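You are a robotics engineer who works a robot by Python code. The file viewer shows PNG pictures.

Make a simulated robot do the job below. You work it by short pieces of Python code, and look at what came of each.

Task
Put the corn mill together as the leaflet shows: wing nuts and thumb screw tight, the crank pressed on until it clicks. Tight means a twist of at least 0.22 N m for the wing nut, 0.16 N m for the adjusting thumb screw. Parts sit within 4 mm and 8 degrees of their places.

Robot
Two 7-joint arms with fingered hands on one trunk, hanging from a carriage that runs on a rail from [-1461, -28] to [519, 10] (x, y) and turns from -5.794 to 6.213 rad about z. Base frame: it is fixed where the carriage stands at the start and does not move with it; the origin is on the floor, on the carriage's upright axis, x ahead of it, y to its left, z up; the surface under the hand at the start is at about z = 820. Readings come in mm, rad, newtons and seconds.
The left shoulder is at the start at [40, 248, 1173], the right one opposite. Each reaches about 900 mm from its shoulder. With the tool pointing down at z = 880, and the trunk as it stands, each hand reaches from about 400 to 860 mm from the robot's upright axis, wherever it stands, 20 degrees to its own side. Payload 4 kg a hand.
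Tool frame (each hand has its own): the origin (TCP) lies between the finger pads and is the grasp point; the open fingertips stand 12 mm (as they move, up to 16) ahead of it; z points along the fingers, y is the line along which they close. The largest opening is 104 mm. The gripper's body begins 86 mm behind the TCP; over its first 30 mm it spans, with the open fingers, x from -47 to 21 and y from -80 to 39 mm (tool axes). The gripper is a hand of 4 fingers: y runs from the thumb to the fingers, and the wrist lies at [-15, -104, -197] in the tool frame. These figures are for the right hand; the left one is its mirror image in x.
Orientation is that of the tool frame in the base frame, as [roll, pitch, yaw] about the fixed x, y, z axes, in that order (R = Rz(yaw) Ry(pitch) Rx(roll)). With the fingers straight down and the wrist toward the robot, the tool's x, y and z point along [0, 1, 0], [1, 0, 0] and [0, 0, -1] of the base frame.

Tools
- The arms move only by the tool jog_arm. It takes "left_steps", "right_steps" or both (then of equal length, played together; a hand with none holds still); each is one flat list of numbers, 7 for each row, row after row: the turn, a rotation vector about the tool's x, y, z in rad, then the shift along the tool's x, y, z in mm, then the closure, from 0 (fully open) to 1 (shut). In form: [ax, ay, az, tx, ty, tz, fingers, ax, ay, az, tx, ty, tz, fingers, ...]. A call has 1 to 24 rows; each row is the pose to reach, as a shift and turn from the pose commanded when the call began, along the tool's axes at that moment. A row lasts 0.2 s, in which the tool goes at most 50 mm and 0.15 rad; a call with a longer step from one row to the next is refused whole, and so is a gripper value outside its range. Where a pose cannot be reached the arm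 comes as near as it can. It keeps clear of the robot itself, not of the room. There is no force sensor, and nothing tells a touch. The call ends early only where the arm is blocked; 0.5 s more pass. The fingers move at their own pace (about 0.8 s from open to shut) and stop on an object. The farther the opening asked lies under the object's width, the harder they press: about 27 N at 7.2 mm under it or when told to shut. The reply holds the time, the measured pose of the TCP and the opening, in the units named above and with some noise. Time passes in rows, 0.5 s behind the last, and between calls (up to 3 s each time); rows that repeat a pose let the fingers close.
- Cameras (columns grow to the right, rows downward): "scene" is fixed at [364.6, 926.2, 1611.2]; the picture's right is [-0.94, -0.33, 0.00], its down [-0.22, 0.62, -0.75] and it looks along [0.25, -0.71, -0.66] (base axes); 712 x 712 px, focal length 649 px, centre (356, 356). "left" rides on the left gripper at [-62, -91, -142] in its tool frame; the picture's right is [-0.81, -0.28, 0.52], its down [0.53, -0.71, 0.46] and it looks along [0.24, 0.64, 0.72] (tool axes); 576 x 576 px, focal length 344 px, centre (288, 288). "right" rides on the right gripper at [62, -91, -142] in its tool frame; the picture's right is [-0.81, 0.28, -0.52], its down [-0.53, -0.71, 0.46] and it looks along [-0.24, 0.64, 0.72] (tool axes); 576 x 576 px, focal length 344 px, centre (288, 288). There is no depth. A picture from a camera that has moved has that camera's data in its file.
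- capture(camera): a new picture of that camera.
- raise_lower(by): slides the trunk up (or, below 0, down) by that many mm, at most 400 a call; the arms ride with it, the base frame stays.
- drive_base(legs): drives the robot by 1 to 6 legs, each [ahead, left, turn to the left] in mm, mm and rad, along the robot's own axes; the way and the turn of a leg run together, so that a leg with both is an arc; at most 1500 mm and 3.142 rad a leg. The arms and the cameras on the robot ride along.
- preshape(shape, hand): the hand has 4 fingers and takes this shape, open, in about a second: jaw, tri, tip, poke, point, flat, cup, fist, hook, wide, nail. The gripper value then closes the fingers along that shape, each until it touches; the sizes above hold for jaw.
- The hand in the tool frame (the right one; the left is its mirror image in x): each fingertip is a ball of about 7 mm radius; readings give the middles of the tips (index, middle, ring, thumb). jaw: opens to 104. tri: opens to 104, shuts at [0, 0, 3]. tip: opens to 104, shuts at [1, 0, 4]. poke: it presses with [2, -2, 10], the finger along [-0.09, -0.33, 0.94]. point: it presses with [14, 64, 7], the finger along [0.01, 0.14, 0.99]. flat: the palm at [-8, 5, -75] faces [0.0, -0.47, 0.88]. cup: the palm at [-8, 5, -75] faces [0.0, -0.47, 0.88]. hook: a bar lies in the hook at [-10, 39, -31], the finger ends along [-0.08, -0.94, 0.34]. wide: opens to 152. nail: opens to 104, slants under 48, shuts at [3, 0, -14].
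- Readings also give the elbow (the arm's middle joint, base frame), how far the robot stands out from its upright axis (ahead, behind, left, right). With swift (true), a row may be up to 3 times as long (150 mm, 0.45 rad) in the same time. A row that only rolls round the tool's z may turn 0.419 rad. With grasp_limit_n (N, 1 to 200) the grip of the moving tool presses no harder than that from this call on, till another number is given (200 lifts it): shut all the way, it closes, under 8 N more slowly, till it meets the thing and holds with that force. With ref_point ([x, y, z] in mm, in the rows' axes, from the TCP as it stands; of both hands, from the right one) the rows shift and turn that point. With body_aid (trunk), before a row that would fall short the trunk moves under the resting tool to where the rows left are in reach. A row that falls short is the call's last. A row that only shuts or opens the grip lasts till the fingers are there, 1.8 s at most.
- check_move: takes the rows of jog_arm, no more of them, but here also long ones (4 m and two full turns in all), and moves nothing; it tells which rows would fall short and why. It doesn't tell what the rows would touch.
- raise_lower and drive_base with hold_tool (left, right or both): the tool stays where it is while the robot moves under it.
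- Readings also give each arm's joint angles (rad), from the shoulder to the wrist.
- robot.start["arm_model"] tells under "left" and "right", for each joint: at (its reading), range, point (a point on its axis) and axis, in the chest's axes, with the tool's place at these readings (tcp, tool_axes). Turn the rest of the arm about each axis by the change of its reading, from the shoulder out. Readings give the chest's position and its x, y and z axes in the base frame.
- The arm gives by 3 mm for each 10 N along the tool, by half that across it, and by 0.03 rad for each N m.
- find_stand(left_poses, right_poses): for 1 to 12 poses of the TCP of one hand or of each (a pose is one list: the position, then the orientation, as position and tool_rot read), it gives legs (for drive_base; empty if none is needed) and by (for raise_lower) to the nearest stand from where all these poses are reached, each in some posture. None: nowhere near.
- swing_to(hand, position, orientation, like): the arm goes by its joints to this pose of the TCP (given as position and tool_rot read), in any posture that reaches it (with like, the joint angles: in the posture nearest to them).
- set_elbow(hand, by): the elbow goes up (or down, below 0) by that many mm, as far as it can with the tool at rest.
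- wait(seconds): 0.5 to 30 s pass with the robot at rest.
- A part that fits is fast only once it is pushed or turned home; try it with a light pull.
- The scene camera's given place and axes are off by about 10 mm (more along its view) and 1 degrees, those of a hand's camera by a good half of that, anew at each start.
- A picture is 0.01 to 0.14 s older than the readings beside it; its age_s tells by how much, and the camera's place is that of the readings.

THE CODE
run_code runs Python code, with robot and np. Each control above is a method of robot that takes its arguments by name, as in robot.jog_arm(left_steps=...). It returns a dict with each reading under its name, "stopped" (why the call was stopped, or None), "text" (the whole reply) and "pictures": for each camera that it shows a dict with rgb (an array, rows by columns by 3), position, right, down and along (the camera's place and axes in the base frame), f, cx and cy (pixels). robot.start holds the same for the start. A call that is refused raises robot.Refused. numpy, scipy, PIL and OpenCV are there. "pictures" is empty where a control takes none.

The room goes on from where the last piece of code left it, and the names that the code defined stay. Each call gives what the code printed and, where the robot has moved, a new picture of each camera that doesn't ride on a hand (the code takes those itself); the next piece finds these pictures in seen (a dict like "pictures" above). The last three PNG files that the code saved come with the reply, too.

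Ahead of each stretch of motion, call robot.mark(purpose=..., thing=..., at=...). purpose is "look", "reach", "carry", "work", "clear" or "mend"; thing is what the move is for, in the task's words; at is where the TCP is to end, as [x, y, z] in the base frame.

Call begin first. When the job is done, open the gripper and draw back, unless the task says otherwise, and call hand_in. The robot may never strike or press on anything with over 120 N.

Request:
begin()

```text
The code runs in /workdir/runs/start0.
time: 0.0
left_position: [467.6, 386.8, 1194.8]
left_tool_rot: [-3.14, 0.001, 1.571]
left_finger_gap: 103.8
left_shape: jaw
left_fingertips: [[-6.2, 57.4, 3.2], [10.5, 58.9, 4.1], [27.5, 60.0, 0.5], [-0.1, -59.0, 2.3]]
left_joint angles: [1.044, 1.154, -0.255, 1.995, 1.279, -1.876, 0.513]
left_elbow: [176.4, 543.9, 1130.1]
right_position: [650.8, -3.9, 1296.1]
right_tool_rot: [3.14, 0.0, 1.569]
right_finger_gap: 103.7
right_shape: jaw
right_fingertips: [[5.8, 57.5, 3.1], [-11.1, 59.4, 4.0], [-28.2, 59.2, -0.1], [0.1, -59.0, 1.9]]
right_joint angles: [2.051, 0.07, -1.389, 0.853, -1.806, 1.588, -2.375]
right_elbow: [325.5, -240.8, 1327.2]
trunk travel left (down, up): [-375.0, 388.0]
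robot x, y, heading: [2.3, 1.1, 0.004]
stands out: [726.0, 94.0, 622.0, 318.0]
chest position: [-0.8, -0.0, 1172.5]
chest axes: [[1.0, 0.0, 0.0], [0.0, 1.0, 0.0], [0.0, 0.0, 1.0]]
at 0 s; pictures: scene
```

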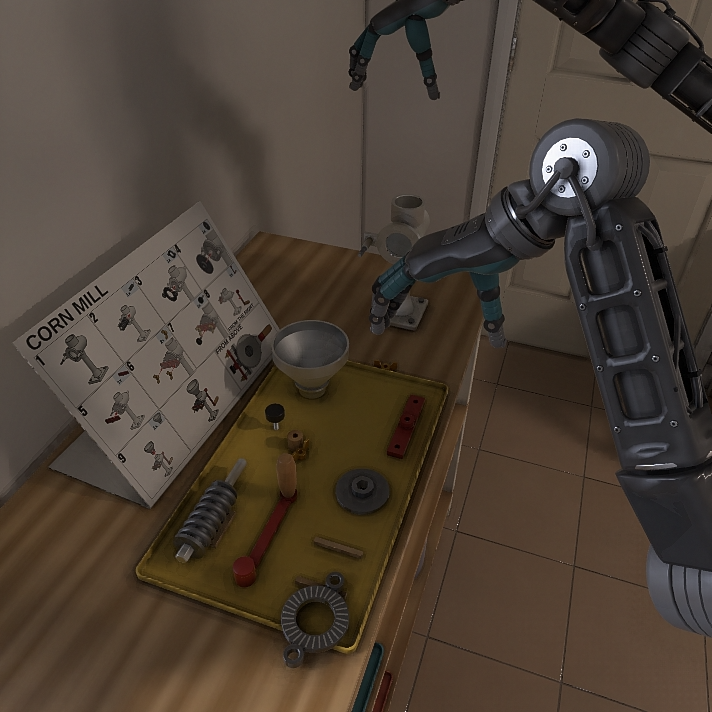

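```python
from PIL import Image
import json
print(robot.start.keys())
print(robot.start["arm_model"])
def save(p,name,scale=1,crop=None):
    im=Image.fromarray(p['rgb'])
    if crop: im=im.crop(crop)
    if scale!=1: im=im.resize((int(im.width*scale),int(im.height*scale)),Image.LANCZOS)
    im.save(name)
P0={}
for c in ['left','right','scene']:
    r=robot.capture(camera=c)
    p=r['pictures'][c]; P0[c]=p
    print(c,{k:v for k,v in p.items() if k!='rgb'})
save(P0['left'],'l.png',1.7);save(P0['right'],'r.png',1.7)
save(P0['scene'],'s.png',4,(0,190,290,520))
```

```text
dict_keys(['stopped', 'text', 'time', 'left_position', 'left_tool_rot', 'left_finger_gap', 'left_shape', 'left_fingertips', 'left_joint angles', 'left_elbow', 'right_position', 'right_tool_rot', 'right_finger_gap', 'right_shape', 'right_fingertips', 'right_joint angles', 'right_elbow', 'trunk travel left (down, up)', 'robot x, y, heading', 'stands out', 'chest position', 'chest axes', 'pictures', 'arm_model'])
{'left': {'at': [1.04283, 1.15331, -0.25447, 1.99421, 1.27933, -1.87675, 0.51382], 'range': [[-1.15192, 2.96706], [-0.40143, 2.56563], [-2.56563, 2.56563], [0.03491, 2.51327], [-2.86234, 2.86234], [-2.00713, 2.00713], [-3.00197, 3.00197]], 'point': [[40.0, 176.5, 0.0], [40.0, 248.3, 0.0], [74.1, 337.3, -19.9], [174.7, 541.8, -44.1], [247.4, 513.4, 42.6], [362.6, 401.4, 219.6], [395.7, 401.3, 175.6]], 'axis': [[0.0, -1.0, 0.0], [0.5037, 0.0, 0.8639], [-0.3502, -0.9141, 0.2042], [0.6374, -0.3923, -0.6632], [-0.4818, 0.4686, -0.7404], [-0.3927, -0.8709, -0.2957], [-0.6018, 0.0002, 0.7986]], 'slides': [False, False, False, False, False, False, False], 'tcp': [467.1, 386.3, 22.3], 'tool_axes': [[0.0001, 1.0, -0.0002], [1.0, -0.0001, 0.0], [0.0, -0.0002, -1.0]]}, 'right': {'at': [2.05076, 0.07051, -1.38911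, 0.85416, -1.80624, 1.58825, -2.37539], 'range': [[-1.15192, 2.96706], [-0.40143, 2.56563], [-2.56563, 2.56563], [0.03491, 2.51327], [-2.86234, 2.86234], [-2.00713, 2.00713], [-3.00197, 3.00197]], 'point': [[40.0, -176.5, 0.0], [40.0, -248.3, 0.0], [126.1, -255.1, 44.9], [326.4, -241.0, 155.4], [410.9, -184.4, 212.5], [545.9, -18.7, 319.5], [579.0, -18.6, 275.6]], 'axis': [[0.0, -1.0, 0.0], [0.4618, 0.0, -0.887], [0.8848, -0.0705, 0.4606], [-0.4655, -0.1802, 0.8665], [0.5647, 0.6935, 0.4475], [-0.5542, 0.7204, -0.4171], [0.6017, 0.0005, -0.7987]], 'slides': [False, False, False, False, False, False, False], 'tcp': [650.3, -3.6, 122.3], 'tool_axes': [[-0.0005, 1.0, 0.0002], [1.0, 0.0005, -0.0001], [-0.0001, 0.0002, -1.0]]}}
left {'position': array([ 375.8,  323.2, 1337.8]), 'right': array([-0.275 , -0.8111, -0.5161]), 'down': array([-0.714 ,  0.5318, -0.4554]), 'along': array([ 0.6439,  0.2433, -0.7254]), 'f': 344.4, 'cx': 288.0, 'cy': 288.0, 'age_s': 0.035}
right {'position': array([ 559.8,   59.5, 1437.6]), 'right': array([ 0.275 , -0.8108,  0.5168]), 'down': array([-0.7131, -0.5325, -0.4559]), 'along': array([ 0.6449, -0.2432, -0.7246]), 'f': 344.4, 'cx': 288.0, 'cy': 288.0, 'age_s': 0.047}
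scene {'position': array([ 364.6,  926.2, 1611.2]), 'right': array([-0.9437, -0.3307,  0.    ]), 'down': array([-0.217 ,  0.6192, -0.7546]), 'along': array([ 0.2495, -0.7122, -0.6562]), 'f': 649.4, 'cx': 356.0, 'cy': 356.0, 'age_s': 0.077}
at 0 s; pictures: l.png, r.png, s.png
```

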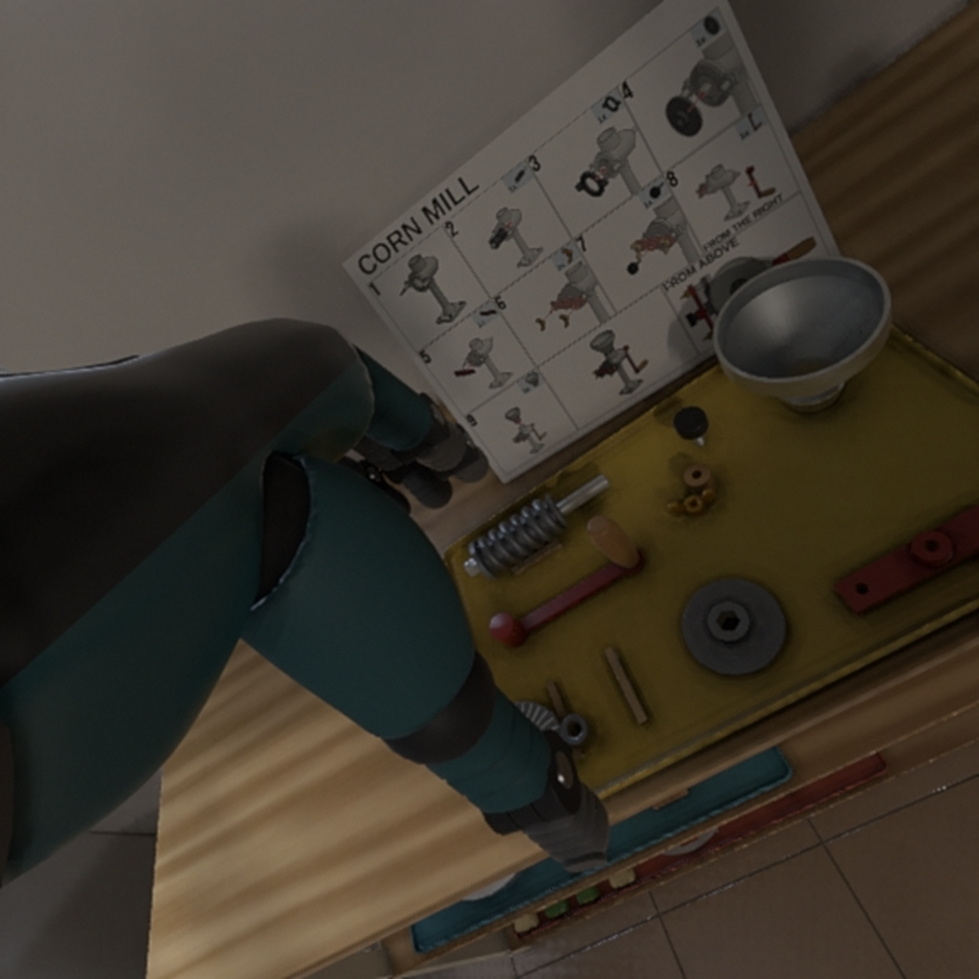

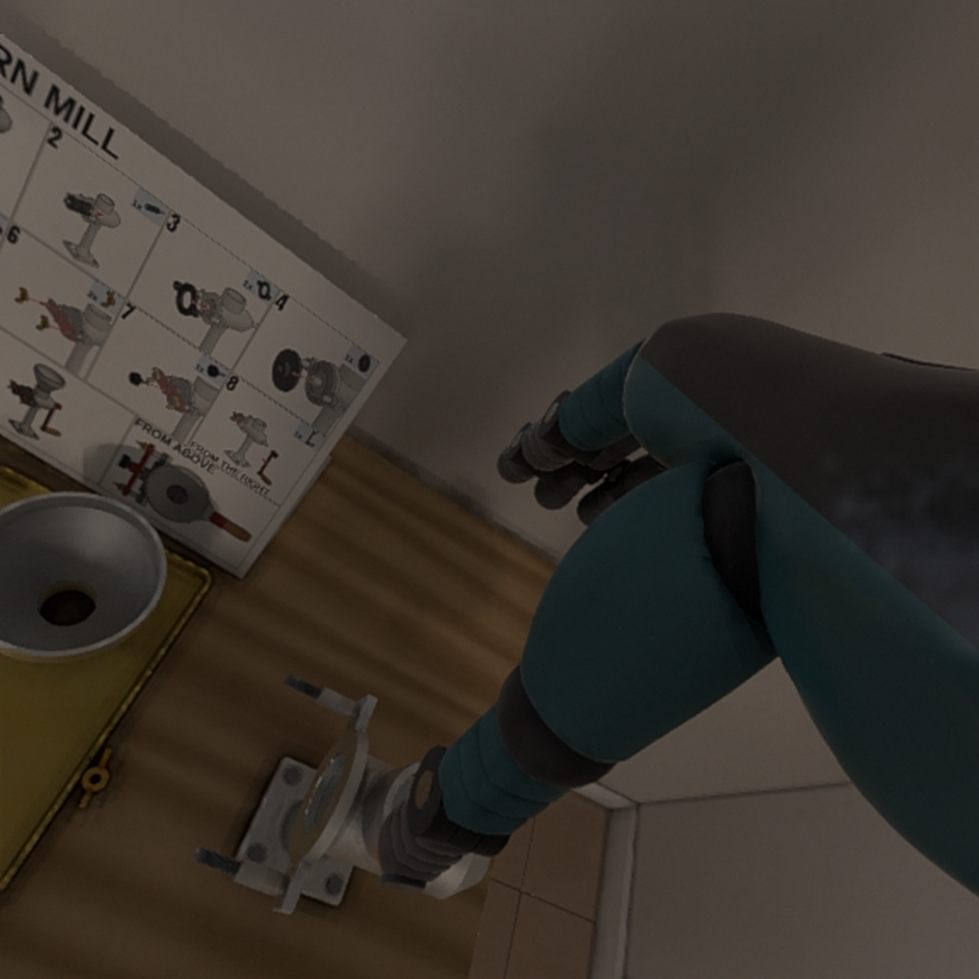

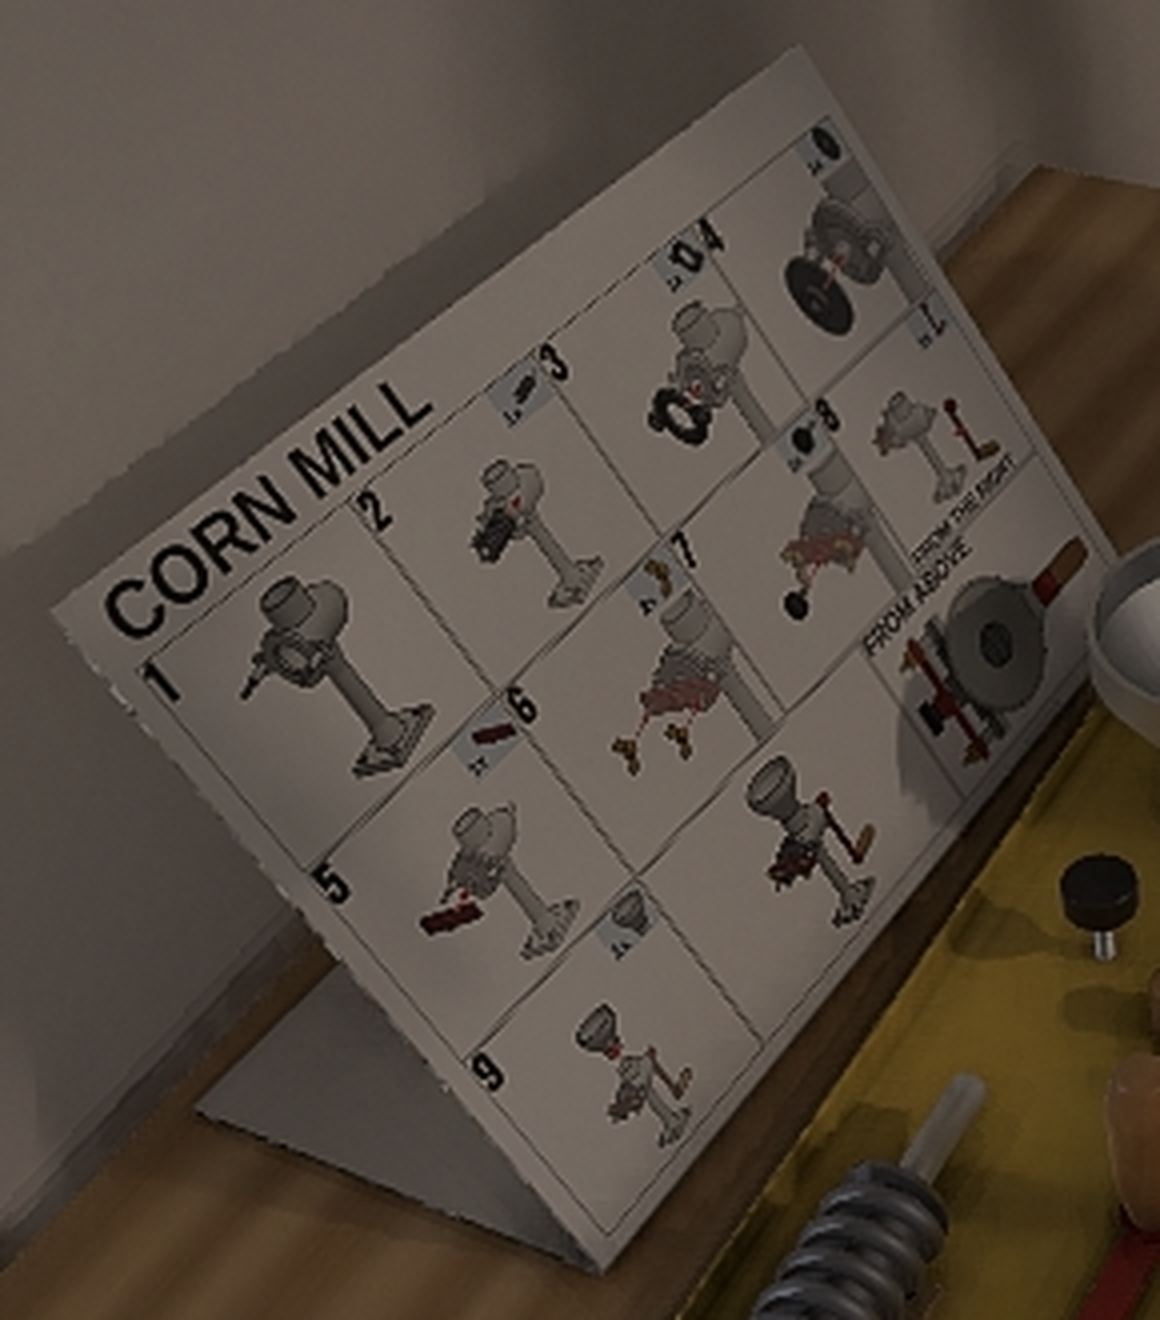

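```python
import cv2
from scipy.spatial.transform import Rotation as Rot
def cap(c,n=6):
    ps=[robot.capture(camera=c)['pictures'][c] for _ in range(n)]
    p=dict(ps[-1])
    p['rgbf']=np.mean([q['rgb'].astype(np.float32) for q in ps],axis=0)
    p['rgb']=np.clip(p['rgbf']+.5,0,255).astype(np.uint8)
    for k in ['position','right','down','along']:
        p[k]=np.mean([q[k] for q in ps],axis=0)
    return p
def show(p,name,scale=1,crop=None,gain=1.0,gamma=0.7,grid=0):
    a=p['rgbf'] if 'rgbf' in p else p['rgb'].astype(np.float32)
    x0=y0=0
    if crop:
        x0,y0,x1,y1=crop; a=a[y0:y1,x0:x1]
    a=cv2.resize(a,None,fx=scale,fy=scale,interpolation=cv2.INTER_CUBIC)
    a=(np.clip(a*gain/255,0,1)**gamma*255).astype(np.uint8).copy()
    if grid:
        H,W=a.shape[:2]
        for x in range((x0//grid+1)*grid,x0+int(W/scale),grid):
            X=int((x-x0+.5)*scale); cv2.line(a,(X,0),(X,10),(0,255,255),1); cv2.putText(a,str(x),(X-12,22),0,0.4,(0,255,255),1)
            for y in range((y0//grid+1)*grid,y0+int(H/scale),grid):
                Y=int((y-y0+.5)*scale); cv2.circle(a,(X,Y),1,(0,255,255),-1)
        for y in range((y0//grid+1)*grid,y0+int(H/scale),grid):
            Y=int((y-y0+.5)*scale); cv2.line(a,(0,Y),(10,Y),(0,255,255),1); cv2.putText(a,str(y),(12,Y+4),0,0.4,(0,255,255),1)
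    Image.fromarray(a).save(name)
A0={c:cap(c,10) for c in ['left','right','scene']}
def rect(p,quad,name,W=1400,H=1000,gain=1.6):
    M=cv2.getPerspectiveTransform(np.float32(quad),np.float32([[0,0],[W,0],[W,H],[0,H]]))
    a=cv2.warpPerspective(p['rgbf'],M,(W,H),flags=cv2.INTER_CUBIC)
    Image.fromarray((np.clip(a*gain/255,0,1)**0.8*255).astype(np.uint8)).save(name)
rect(A0['scene'],[[13,342],[199.5,201],[283,338],[151,508]],'a.png')
rect(A0['left'],[[342/1.7,263/1.7],[700/1.7,-30/1.7],[868/1.7,305/1.7],[503/1.7,483/1.7]],'b.png')
show(A0['scene'],'c.png',3.3,(120,310,470,680),gain=1.3,grid=20)
```

```text
at 0 s; pictures: a.png, b.png, c.png
```

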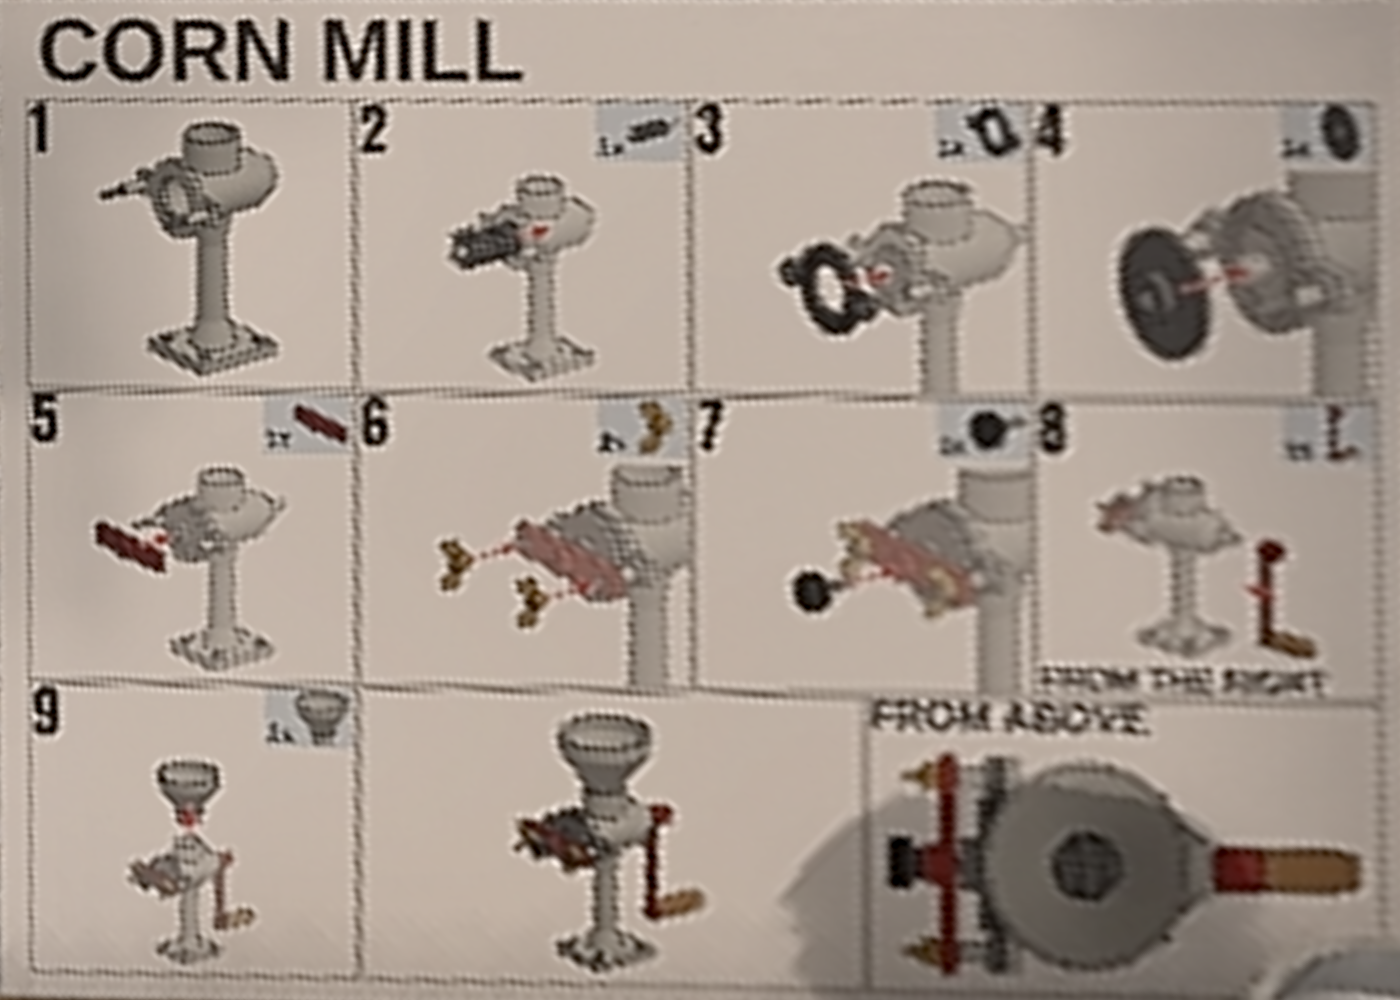

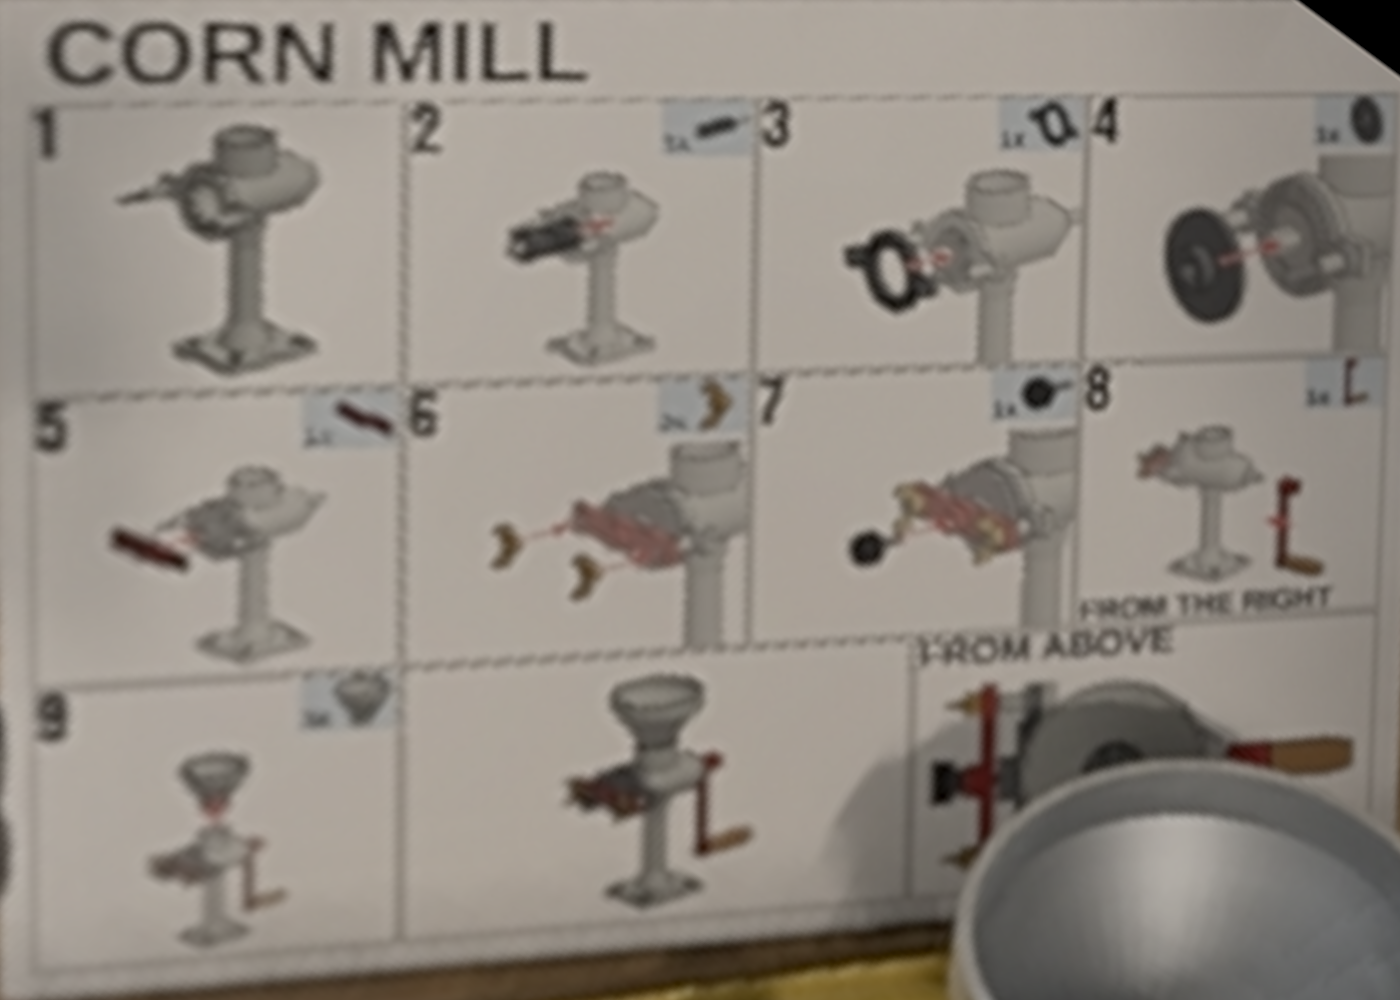

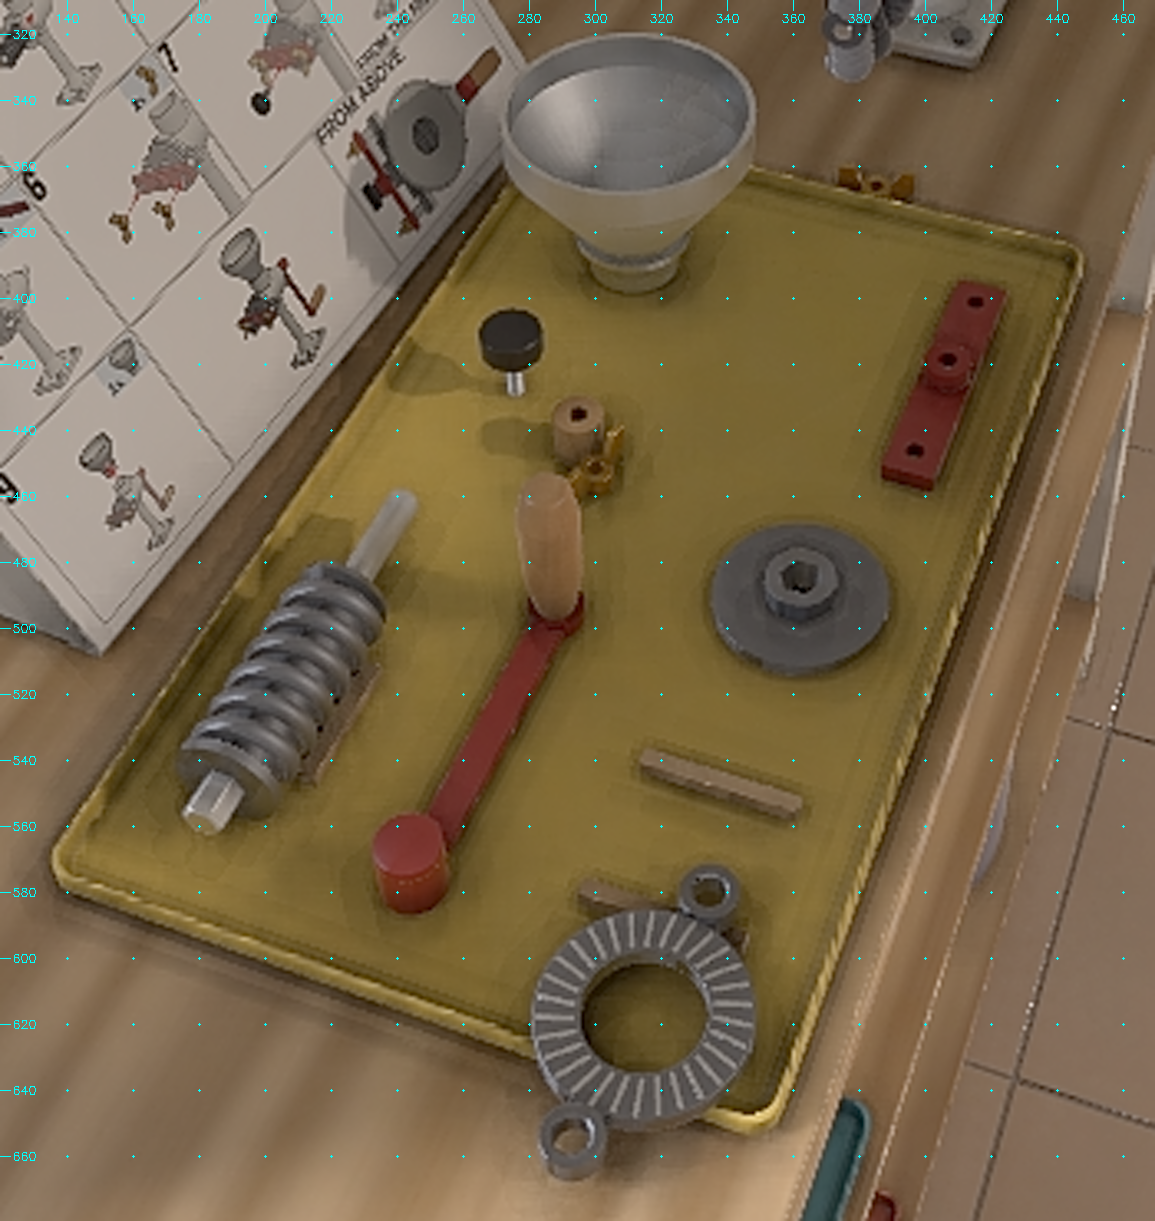

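```python
show(A0['scene'],'a.png',7,(340,180,470,345),gain=1.5,grid=10)
show(A0['right'],'b.png',5,(30,370,310,560),gain=1.8,grid=20)
show(A0['left'],'c.png',4,(250,140,576,480),gain=1.8,grid=20)
```

```text
at 0 s; pictures: a.png, b.png, c.png
```

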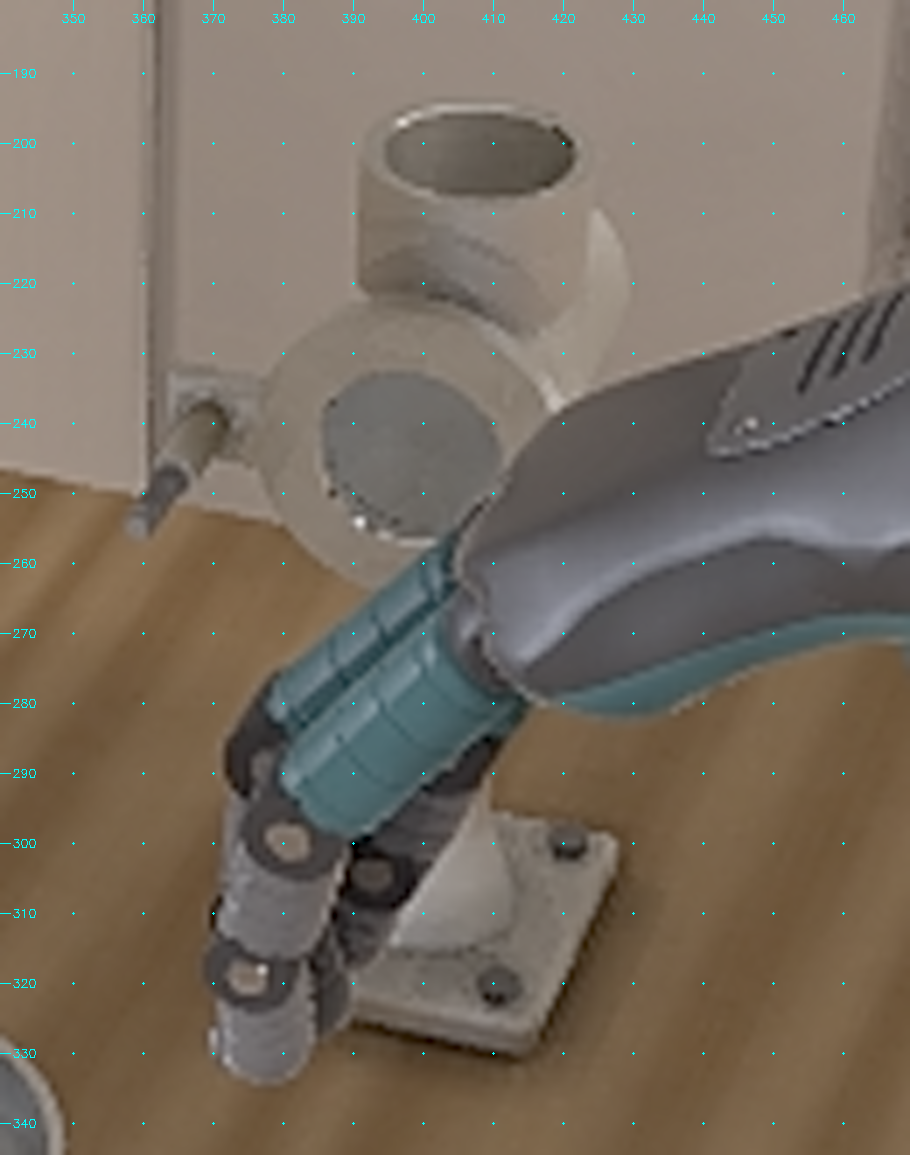

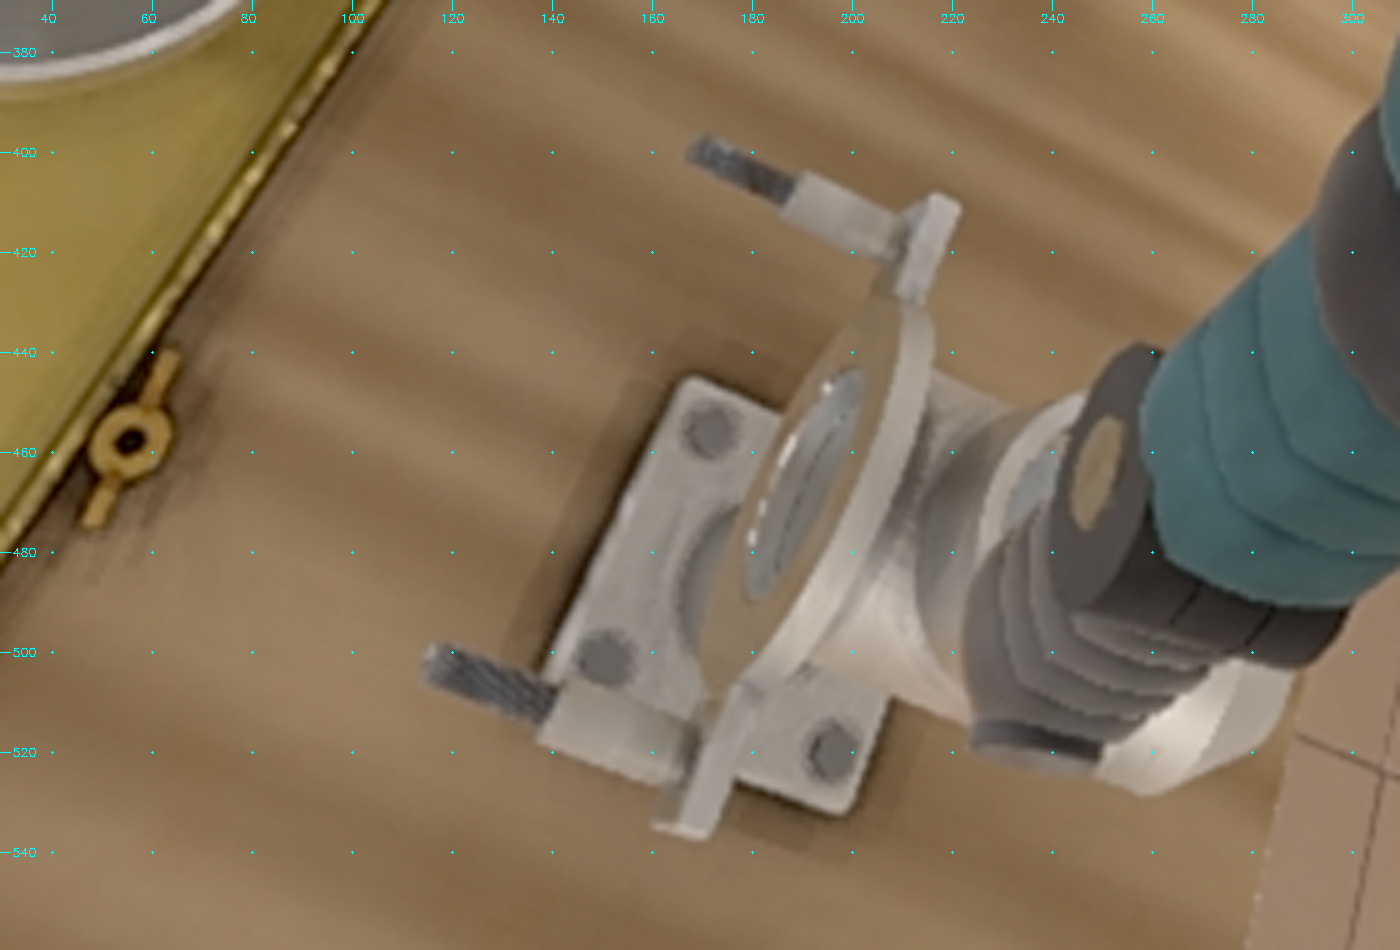

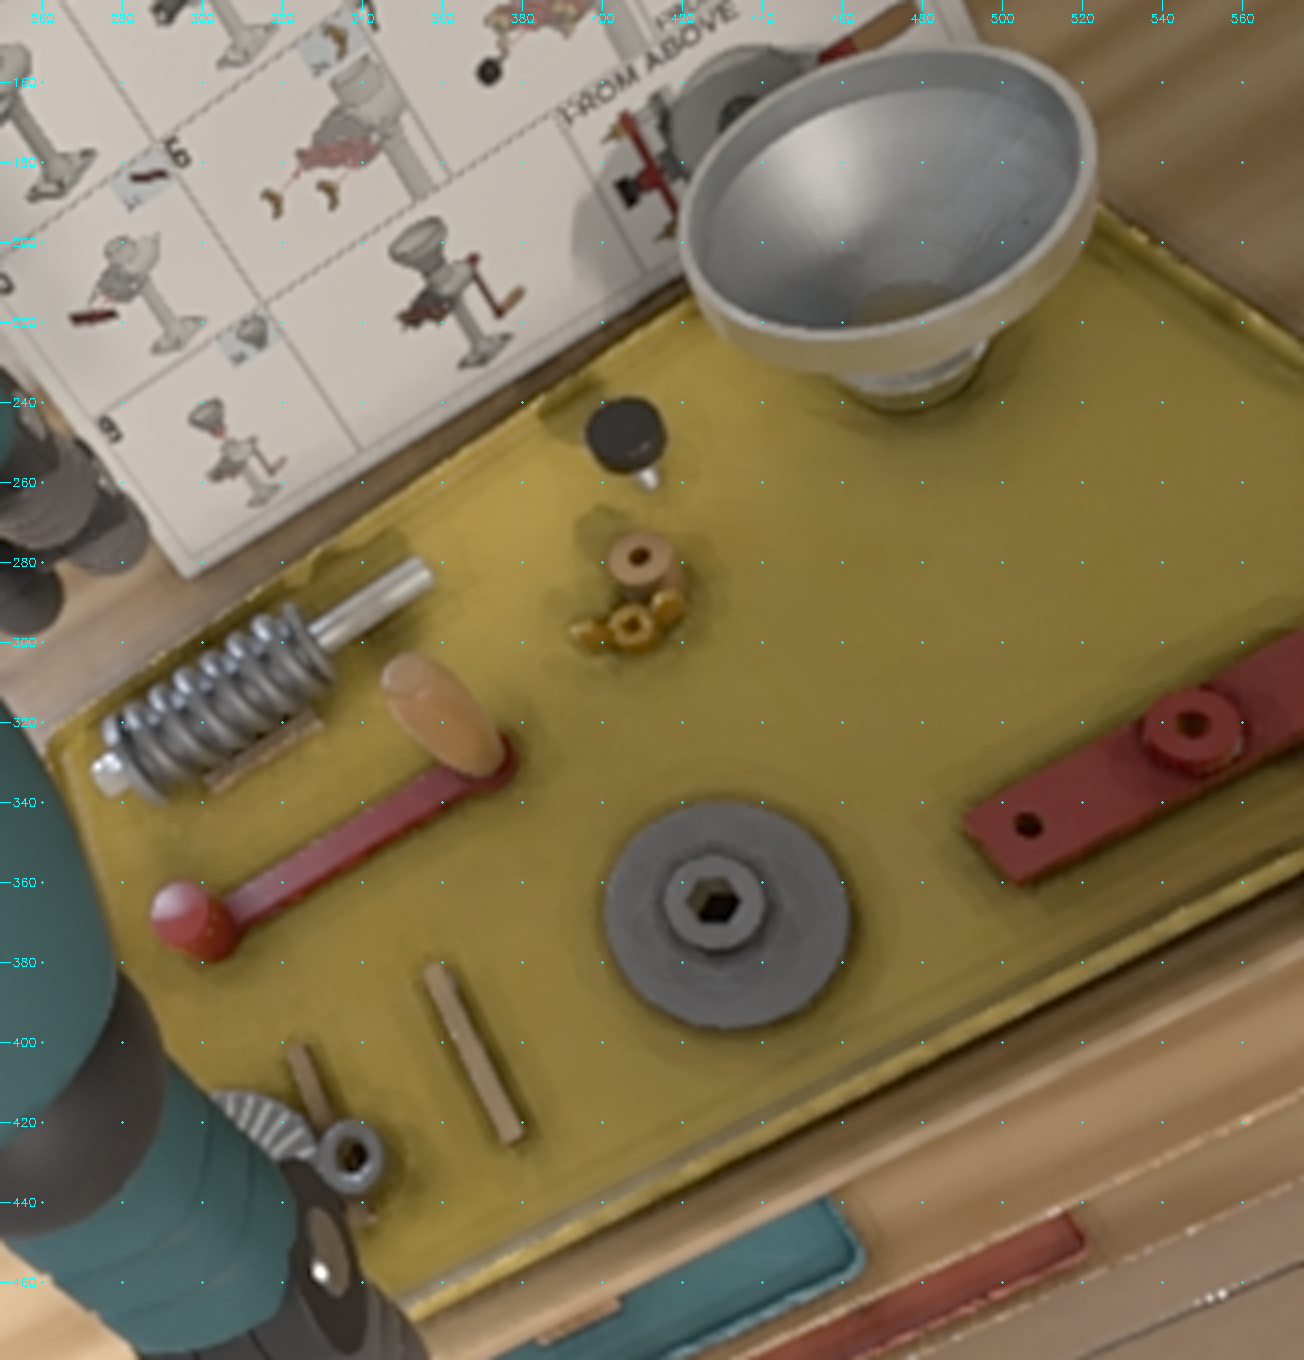

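```python
def ray(p,u,v):
    d=p['along']+p['right']*(u-p['cx'])/p['f']+p['down']*(v-p['cy'])/p['f']
    return np.array(p['position'],float),d/np.linalg.norm(d)
def proj(p,X):
    X=np.asarray(X,float)-p['position']
    z=X@p['along']
    return np.stack([p['cx']+p['f']*(X@p['right'])/z,p['cy']+p['f']*(X@p['down'])/z],-1)
def tri(obs):
    A=np.zeros((3,3));b=np.zeros(3)
    for p,uv in obs:
        o,d=ray(p,*uv);M=np.eye(3)-np.outer(d,d);A+=M;b+=M@o
    X=np.linalg.solve(A,b)
    return X,[np.round(proj(p,X)-uv,1) for p,uv in obs]
def onz(p,uv,z):
    o,d=ray(p,*uv);return o+d*(z-o[2])/d[2]
def cc(x0,y0,s): return lambda X,Y:np.array([x0+X/s,y0+Y/s])
s1=cc(120,310,3.3);l1=cc(250,140,4);r1=cc(30,370,5);s2=cc(340,180,7)
S,L,Rr=A0['scene'],A0['left'],A0['right']
F={'disc':[(S,s1(800,577)),(L,l1(713,900))],
'yokeA':[(S,s1(914,450)),(L,l1(1028,825))],
'yokeboss':[(S,s1(947,359)),(L,l1(1192,724))],
'holder':[(S,s1(578,413)),(L,l1(639,556))],
'tstip':[(S,s1(515,391)),(L,l1(651,484))],
'tstop':[(S,s1(511,332)),(L,l1(622,430))],
'wn1':[(S,s1(595,467)),(L,l1(632,625))],
'hub':[(S,s1(409,843)),(L,l1(181,908))],
'ear1':[(S,s1(709,888)),(L,l1(350,1153))],
'handle':[(S,s1(545,490)),(L,l1(402,676))],
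'stA':[(S,s1(645,757)),(L,l1(435,968))],
'stB':[(S,s1(798,800)),(L,l1(513,1138))],
'augtail':[(S,s1(402,500)),(L,l1(425,570))],
'aughex':[(S,s1(203,818)),(L,l1(102,778))],
'wn2':[(S,s1(877,185)),(Rr,r1(130,440))],
'studfar':[(S,s2(138,523)),(Rr,r1(693,150))],
'bolt1':[(S,s2(497,985)),(Rr,r1(603,660))],
'bolt2':[(S,s2(568,841)),(Rr,r1(832,755))],
'bore':[(S,s2(412,455)),(Rr,r1(805,483))],
}
np.set_printoptions(precision=2,suppress=True)
for k,o in F.items():
    X,e=tri(o);print(k,X,e)
```

```text
disc [561.5  339.55 814.43] [array([-1.1, -0.7]), array([0.6, 1.3])]
yokeA [537.59 237.28 802.03] [array([-1.6, -1. ]), array([1.2, 2.2])]
yokeboss [538.56 179.6  810.79] [array([-2.1, -1.4]), array([1.8, 3.1])]
holder [693.03 291.48 829.66] [array([-1.2, -1.3]), array([0.6, 1.7])]
tstip [739.22 267.65 803.52] [array([-0.8, -0.9]), array([0.3, 1.1])]
tstop [737.3  268.94 849.54] [array([-1.1, -1.4]), array([0.5, 1.7])]
wn1 [677.28 308.49 813.4 ] [array([-0.9, -0.9]), array([0.4, 1.2])]
hub [660.68 532.27 833.02] [array([0.1, 0. ]), array([-0., -0.])]
ear1 [541.64 503.79 819.59] [array([0.6, 0.3]), array([-0.2, -0.5])]
handle [660.82 390.7  895.25] [array([-1.1, -1.1]), array([0.5, 1.4])]
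stA [594.2  446.89 805.01] [array([-0.2, -0.2]), array([0.1, 0.2])]
stB [523.59 446.32 806.97] [array([0.4, 0.2]), array([-0.2, -0.3])]
augtail [747.68 369.36 828.46] [array([-0.3, -0.4]), array([0.1, 0.5])]
aughex [744.19 549.99 832.22] [array([0.7, 0.6]), array([-0.2, -0.6])]
wn2 [607.73  77.91 821.55] [array([-1.7, -0.3]), array([-1.2,  2.5])]
studfar [686.78   2.42 998.48] [array([-2.9, -1. ]), array([-1.8,  4.5])]
bolt1 [602.36 -68.96 819.5 ] [array([-2.2, -0.2]), array([-1. ,  3.5])]
bolt2 [ 602.68 -147.59  815.49] [array([-2.2, -0.1]), array([-0.8,  3.6])]
bore [633.4  -58.17 993.34] [array([-3.1, -0.6]), array([-1.6,  5.5])]
at 0 s; pictures: none, as the robot has not moved
```

```python
def rd(n=4):
    rs=[robot.capture(camera='left') for _ in range(n)]
    return rs
r=robot.capture(camera='left'); print(r.keys()); print(r['text'])
def Rm(rpy): return Rot.from_euler('xyz',rpy).as_matrix()
st=robot.start
def tips(r,h):
    return np.array(r[h+'_position'])+np.array(r[h+'_fingertips'])@Rm(r[h+'_tool_rot']).T
def overlay(p,name,scale,crop,pts=[],lines=[],circ=[],gain=1.6,gamma=0.7,grid=0):
    show(p,name,scale,crop,gain,gamma,grid)
    a=np.array(Image.open(name)); x0,y0=crop[:2]
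    T=lambda X:((proj(p,X)-[x0,y0])*scale-0.5)
    I=lambda q:(int(round(q[0]*16)),int(round(q[1]*16)))
    for X in pts:
        cv2.circle(a,I(T(X)),2*16,(255,0,0),-1,cv2.LINE_AA,4)
    for X,rad in circ:
        z=(np.array(X)-p['position'])@p['along']
        cv2.circle(a,I(T(X)),int(rad*p['f']/z*scale*16),(255,255,0),1,cv2.LINE_AA,4)
    for ln in lines:
        q=T(np.array(ln))
        cv2.polylines(a,[np.int32(np.round(q*16))],False,(0,255,0),1,cv2.LINE_AA,4)
    Image.fromarray(a).save(name)
tl,tr=tips(st,'left'),tips(st,'right')
overlay(S,'a.png',7,(355,240,525,360),tl,circ=[(t,7) for t in tl],gain=2)
overlay(S,'b.png',9,(335,20,455,110),tr,circ=[(t,7) for t in tr],gain=2)
overlay(L,'c.png',3.5,(180,200,400,540),tl,circ=[(t,7) for t in tl],gain=2.2)
```

```text
dict_keys(['stopped', 'text', 'taken', 'pictures'])
taken
at 0 s; pictures: a.png, b.png, c.png
```

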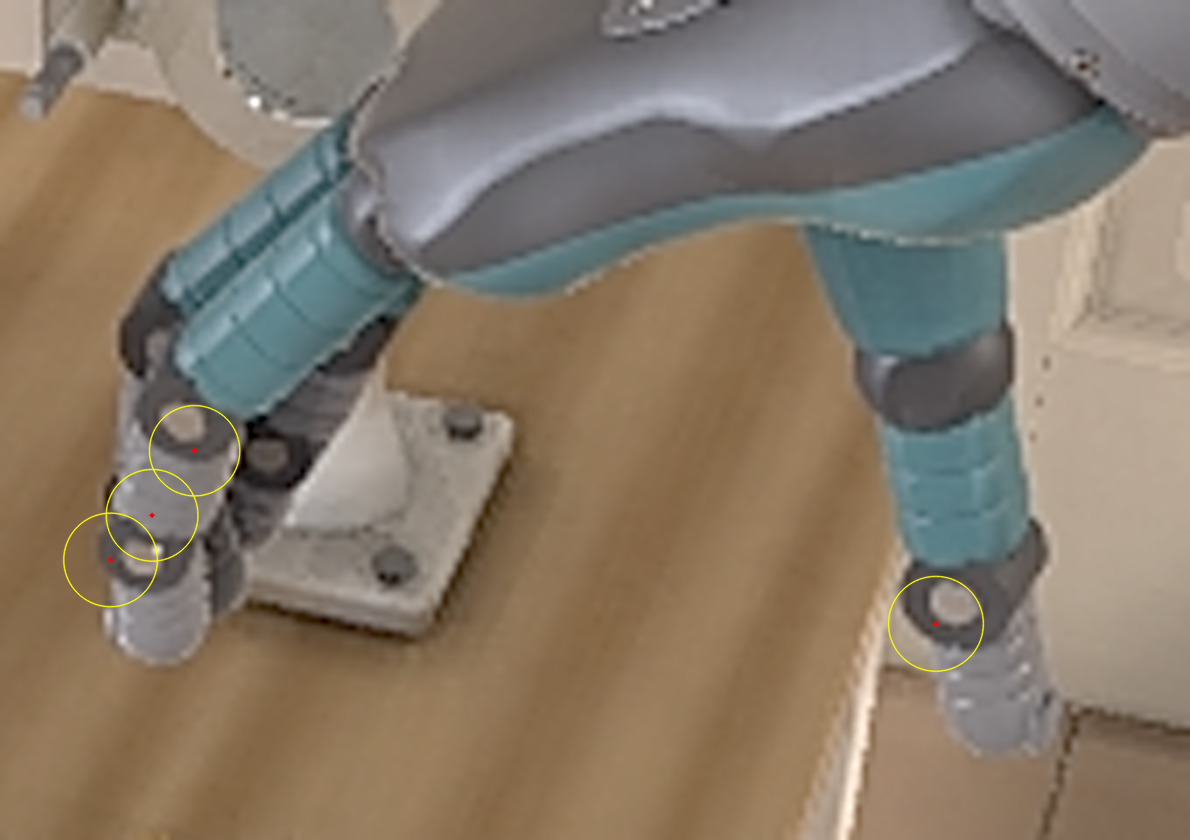

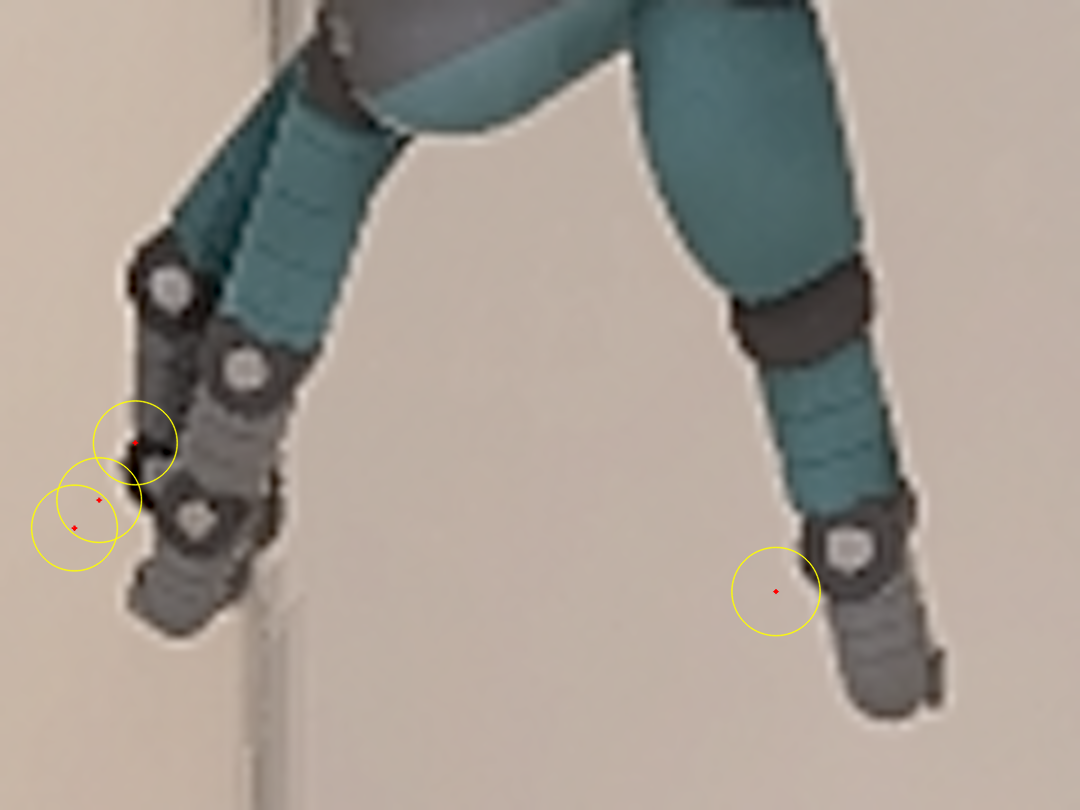

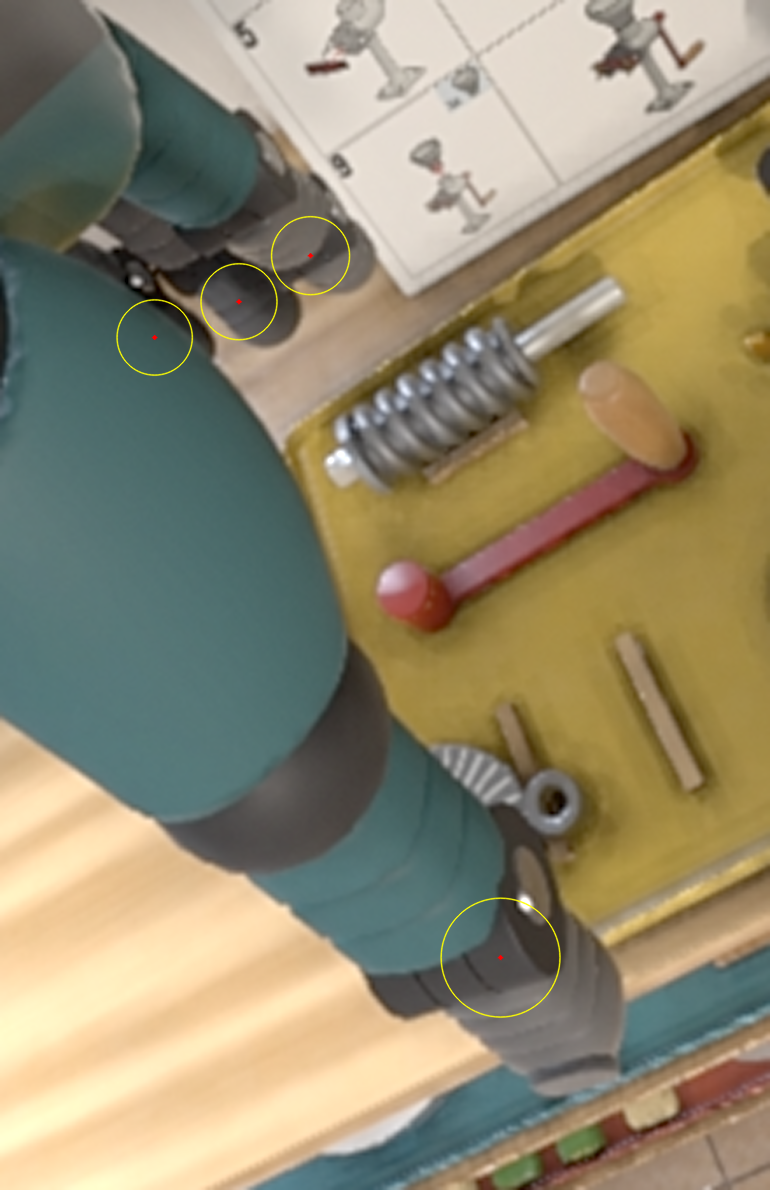

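```python
overlay(Rr,'c.png',3.5,(176,200,396,540),tr,circ=[(t,7) for t in tr],gain=2.6)
show(Rr,'a.png',4,(0,0,260,400),gain=1.8,grid=20)
from scipy.optimize import least_squares
for c in A0: A0[c]['cam']=c
CAL={c:np.zeros(6) for c in ['scene','left','right']}
def corr(p,cal=None):
    # cal: rotation (rad) and shift (mm) in the camera's own nominal axes
    cal=CAL[p['cam']] if cal is None else cal
    B=np.stack([p['right'],p['down'],p['along']],1)
    U,_,Vt=np.linalg.svd(B);B=U@Vt
    q=dict(p);q['position']=np.array(p['position'])+B@cal[3:]
    B2=B@Rot.from_rotvec(cal[:3]).as_matrix()
    q['right'],q['down'],q['along']=B2.T
    return q
def BA(F,K,init=None):
    names=list(F);cams=['scene','left','right']
    X0=np.array([tri([(corr(p),uv) for p,uv in F[k]])[0] for k in names])
    def res(x):
        cal={c:x[6*i:6*i+6] for i,c in enumerate(cams)}
        X=x[18:].reshape(-1,3);out=[];cache={}
        def g(p):
            if id(p) not in cache: cache[id(p)]=corr(p,cal[p['cam']])
            return cache[id(p)]
        for k,Xk in zip(names,X):
            for p,uv in F[k]: out+=list((proj(g(p),Xk)-uv)/0.5)
        for p,Xk,uv,s in K: out+=list((proj(g(p),Xk)-uv)/s)
        for c in cams:
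            s=1 if c=='scene' else .6
            out+=list(cal[c][:3]/(0.015*s))+list(cal[c][3:]/(10*s))
        return np.array(out)
    x0=np.r_[np.concatenate([CAL[c] for c in cams]),X0.ravel()]
    o=least_squares(res,x0,loss='soft_l1',x_scale='jac')
    return {c:o.x[6*i:6*i+6] for i,c in enumerate(cams)},dict(zip(names,o.x[18:].reshape(-1,3))),o
sa=cc(355,240,7);sb=cc(335,20,9);lc=cc(180,200,3.5)
K=[(S,tl[2],sa(157,615),1.5),(S,tl[3],sa(1000,707),2.5),(S,tr[0],sb(178,597),1.5),(S,tr[3],sb(888,680),2.5),
(L,tl[0],lc(338,256),2),(L,tl[1],lc(262,310),2),(L,tl[3],lc(570,1035),8)]
cal,XX,o=BA(F,K)
print(cal,o.cost)
for k in XX: print(k,XX[k])
```

```text
{'scene': array([ 0.01, -0.01, -0.02, -3.16, -3.56,  2.5 ]), 'left': array([ 0.01,  0.  ,  0.  , -5.15,  1.02,  5.17]), 'right': array([ 0.  ,  0.  , -0.  ,  1.96, -4.35,  0.36])} 7.014920693054023
disc [563.58 342.42 834.35]
yokeA [539.91 244.61 826.67]
yokeboss [540.96 189.67 836.71]
holder [695.12 294.4  843.03]
tstip [741.69 270.42 815.71]
tstop [740.41 271.59 860.11]
wn1 [678.98 311.25 828.03]
hub [661.67 530.5  844.75]
ear1 [543.95 501.66 836.01]
handle [662.94 391.88 906.84]
stA [595.78 446.47 821.4 ]
stB [526.18 445.66 825.95]
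augtail [749.77 370.62 839.13]
aughex [745.3  548.51 841.44]
wn2 [614.59  78.53 837.52]
studfar [ 694.53    4.75 1010.01]
bolt1 [610.27 -64.13 839.77]
bolt2 [ 610.86 -139.53  838.54]
bore [ 641.59  -53.48 1008.87]
at 0 s; pictures: c.png, a.png
```

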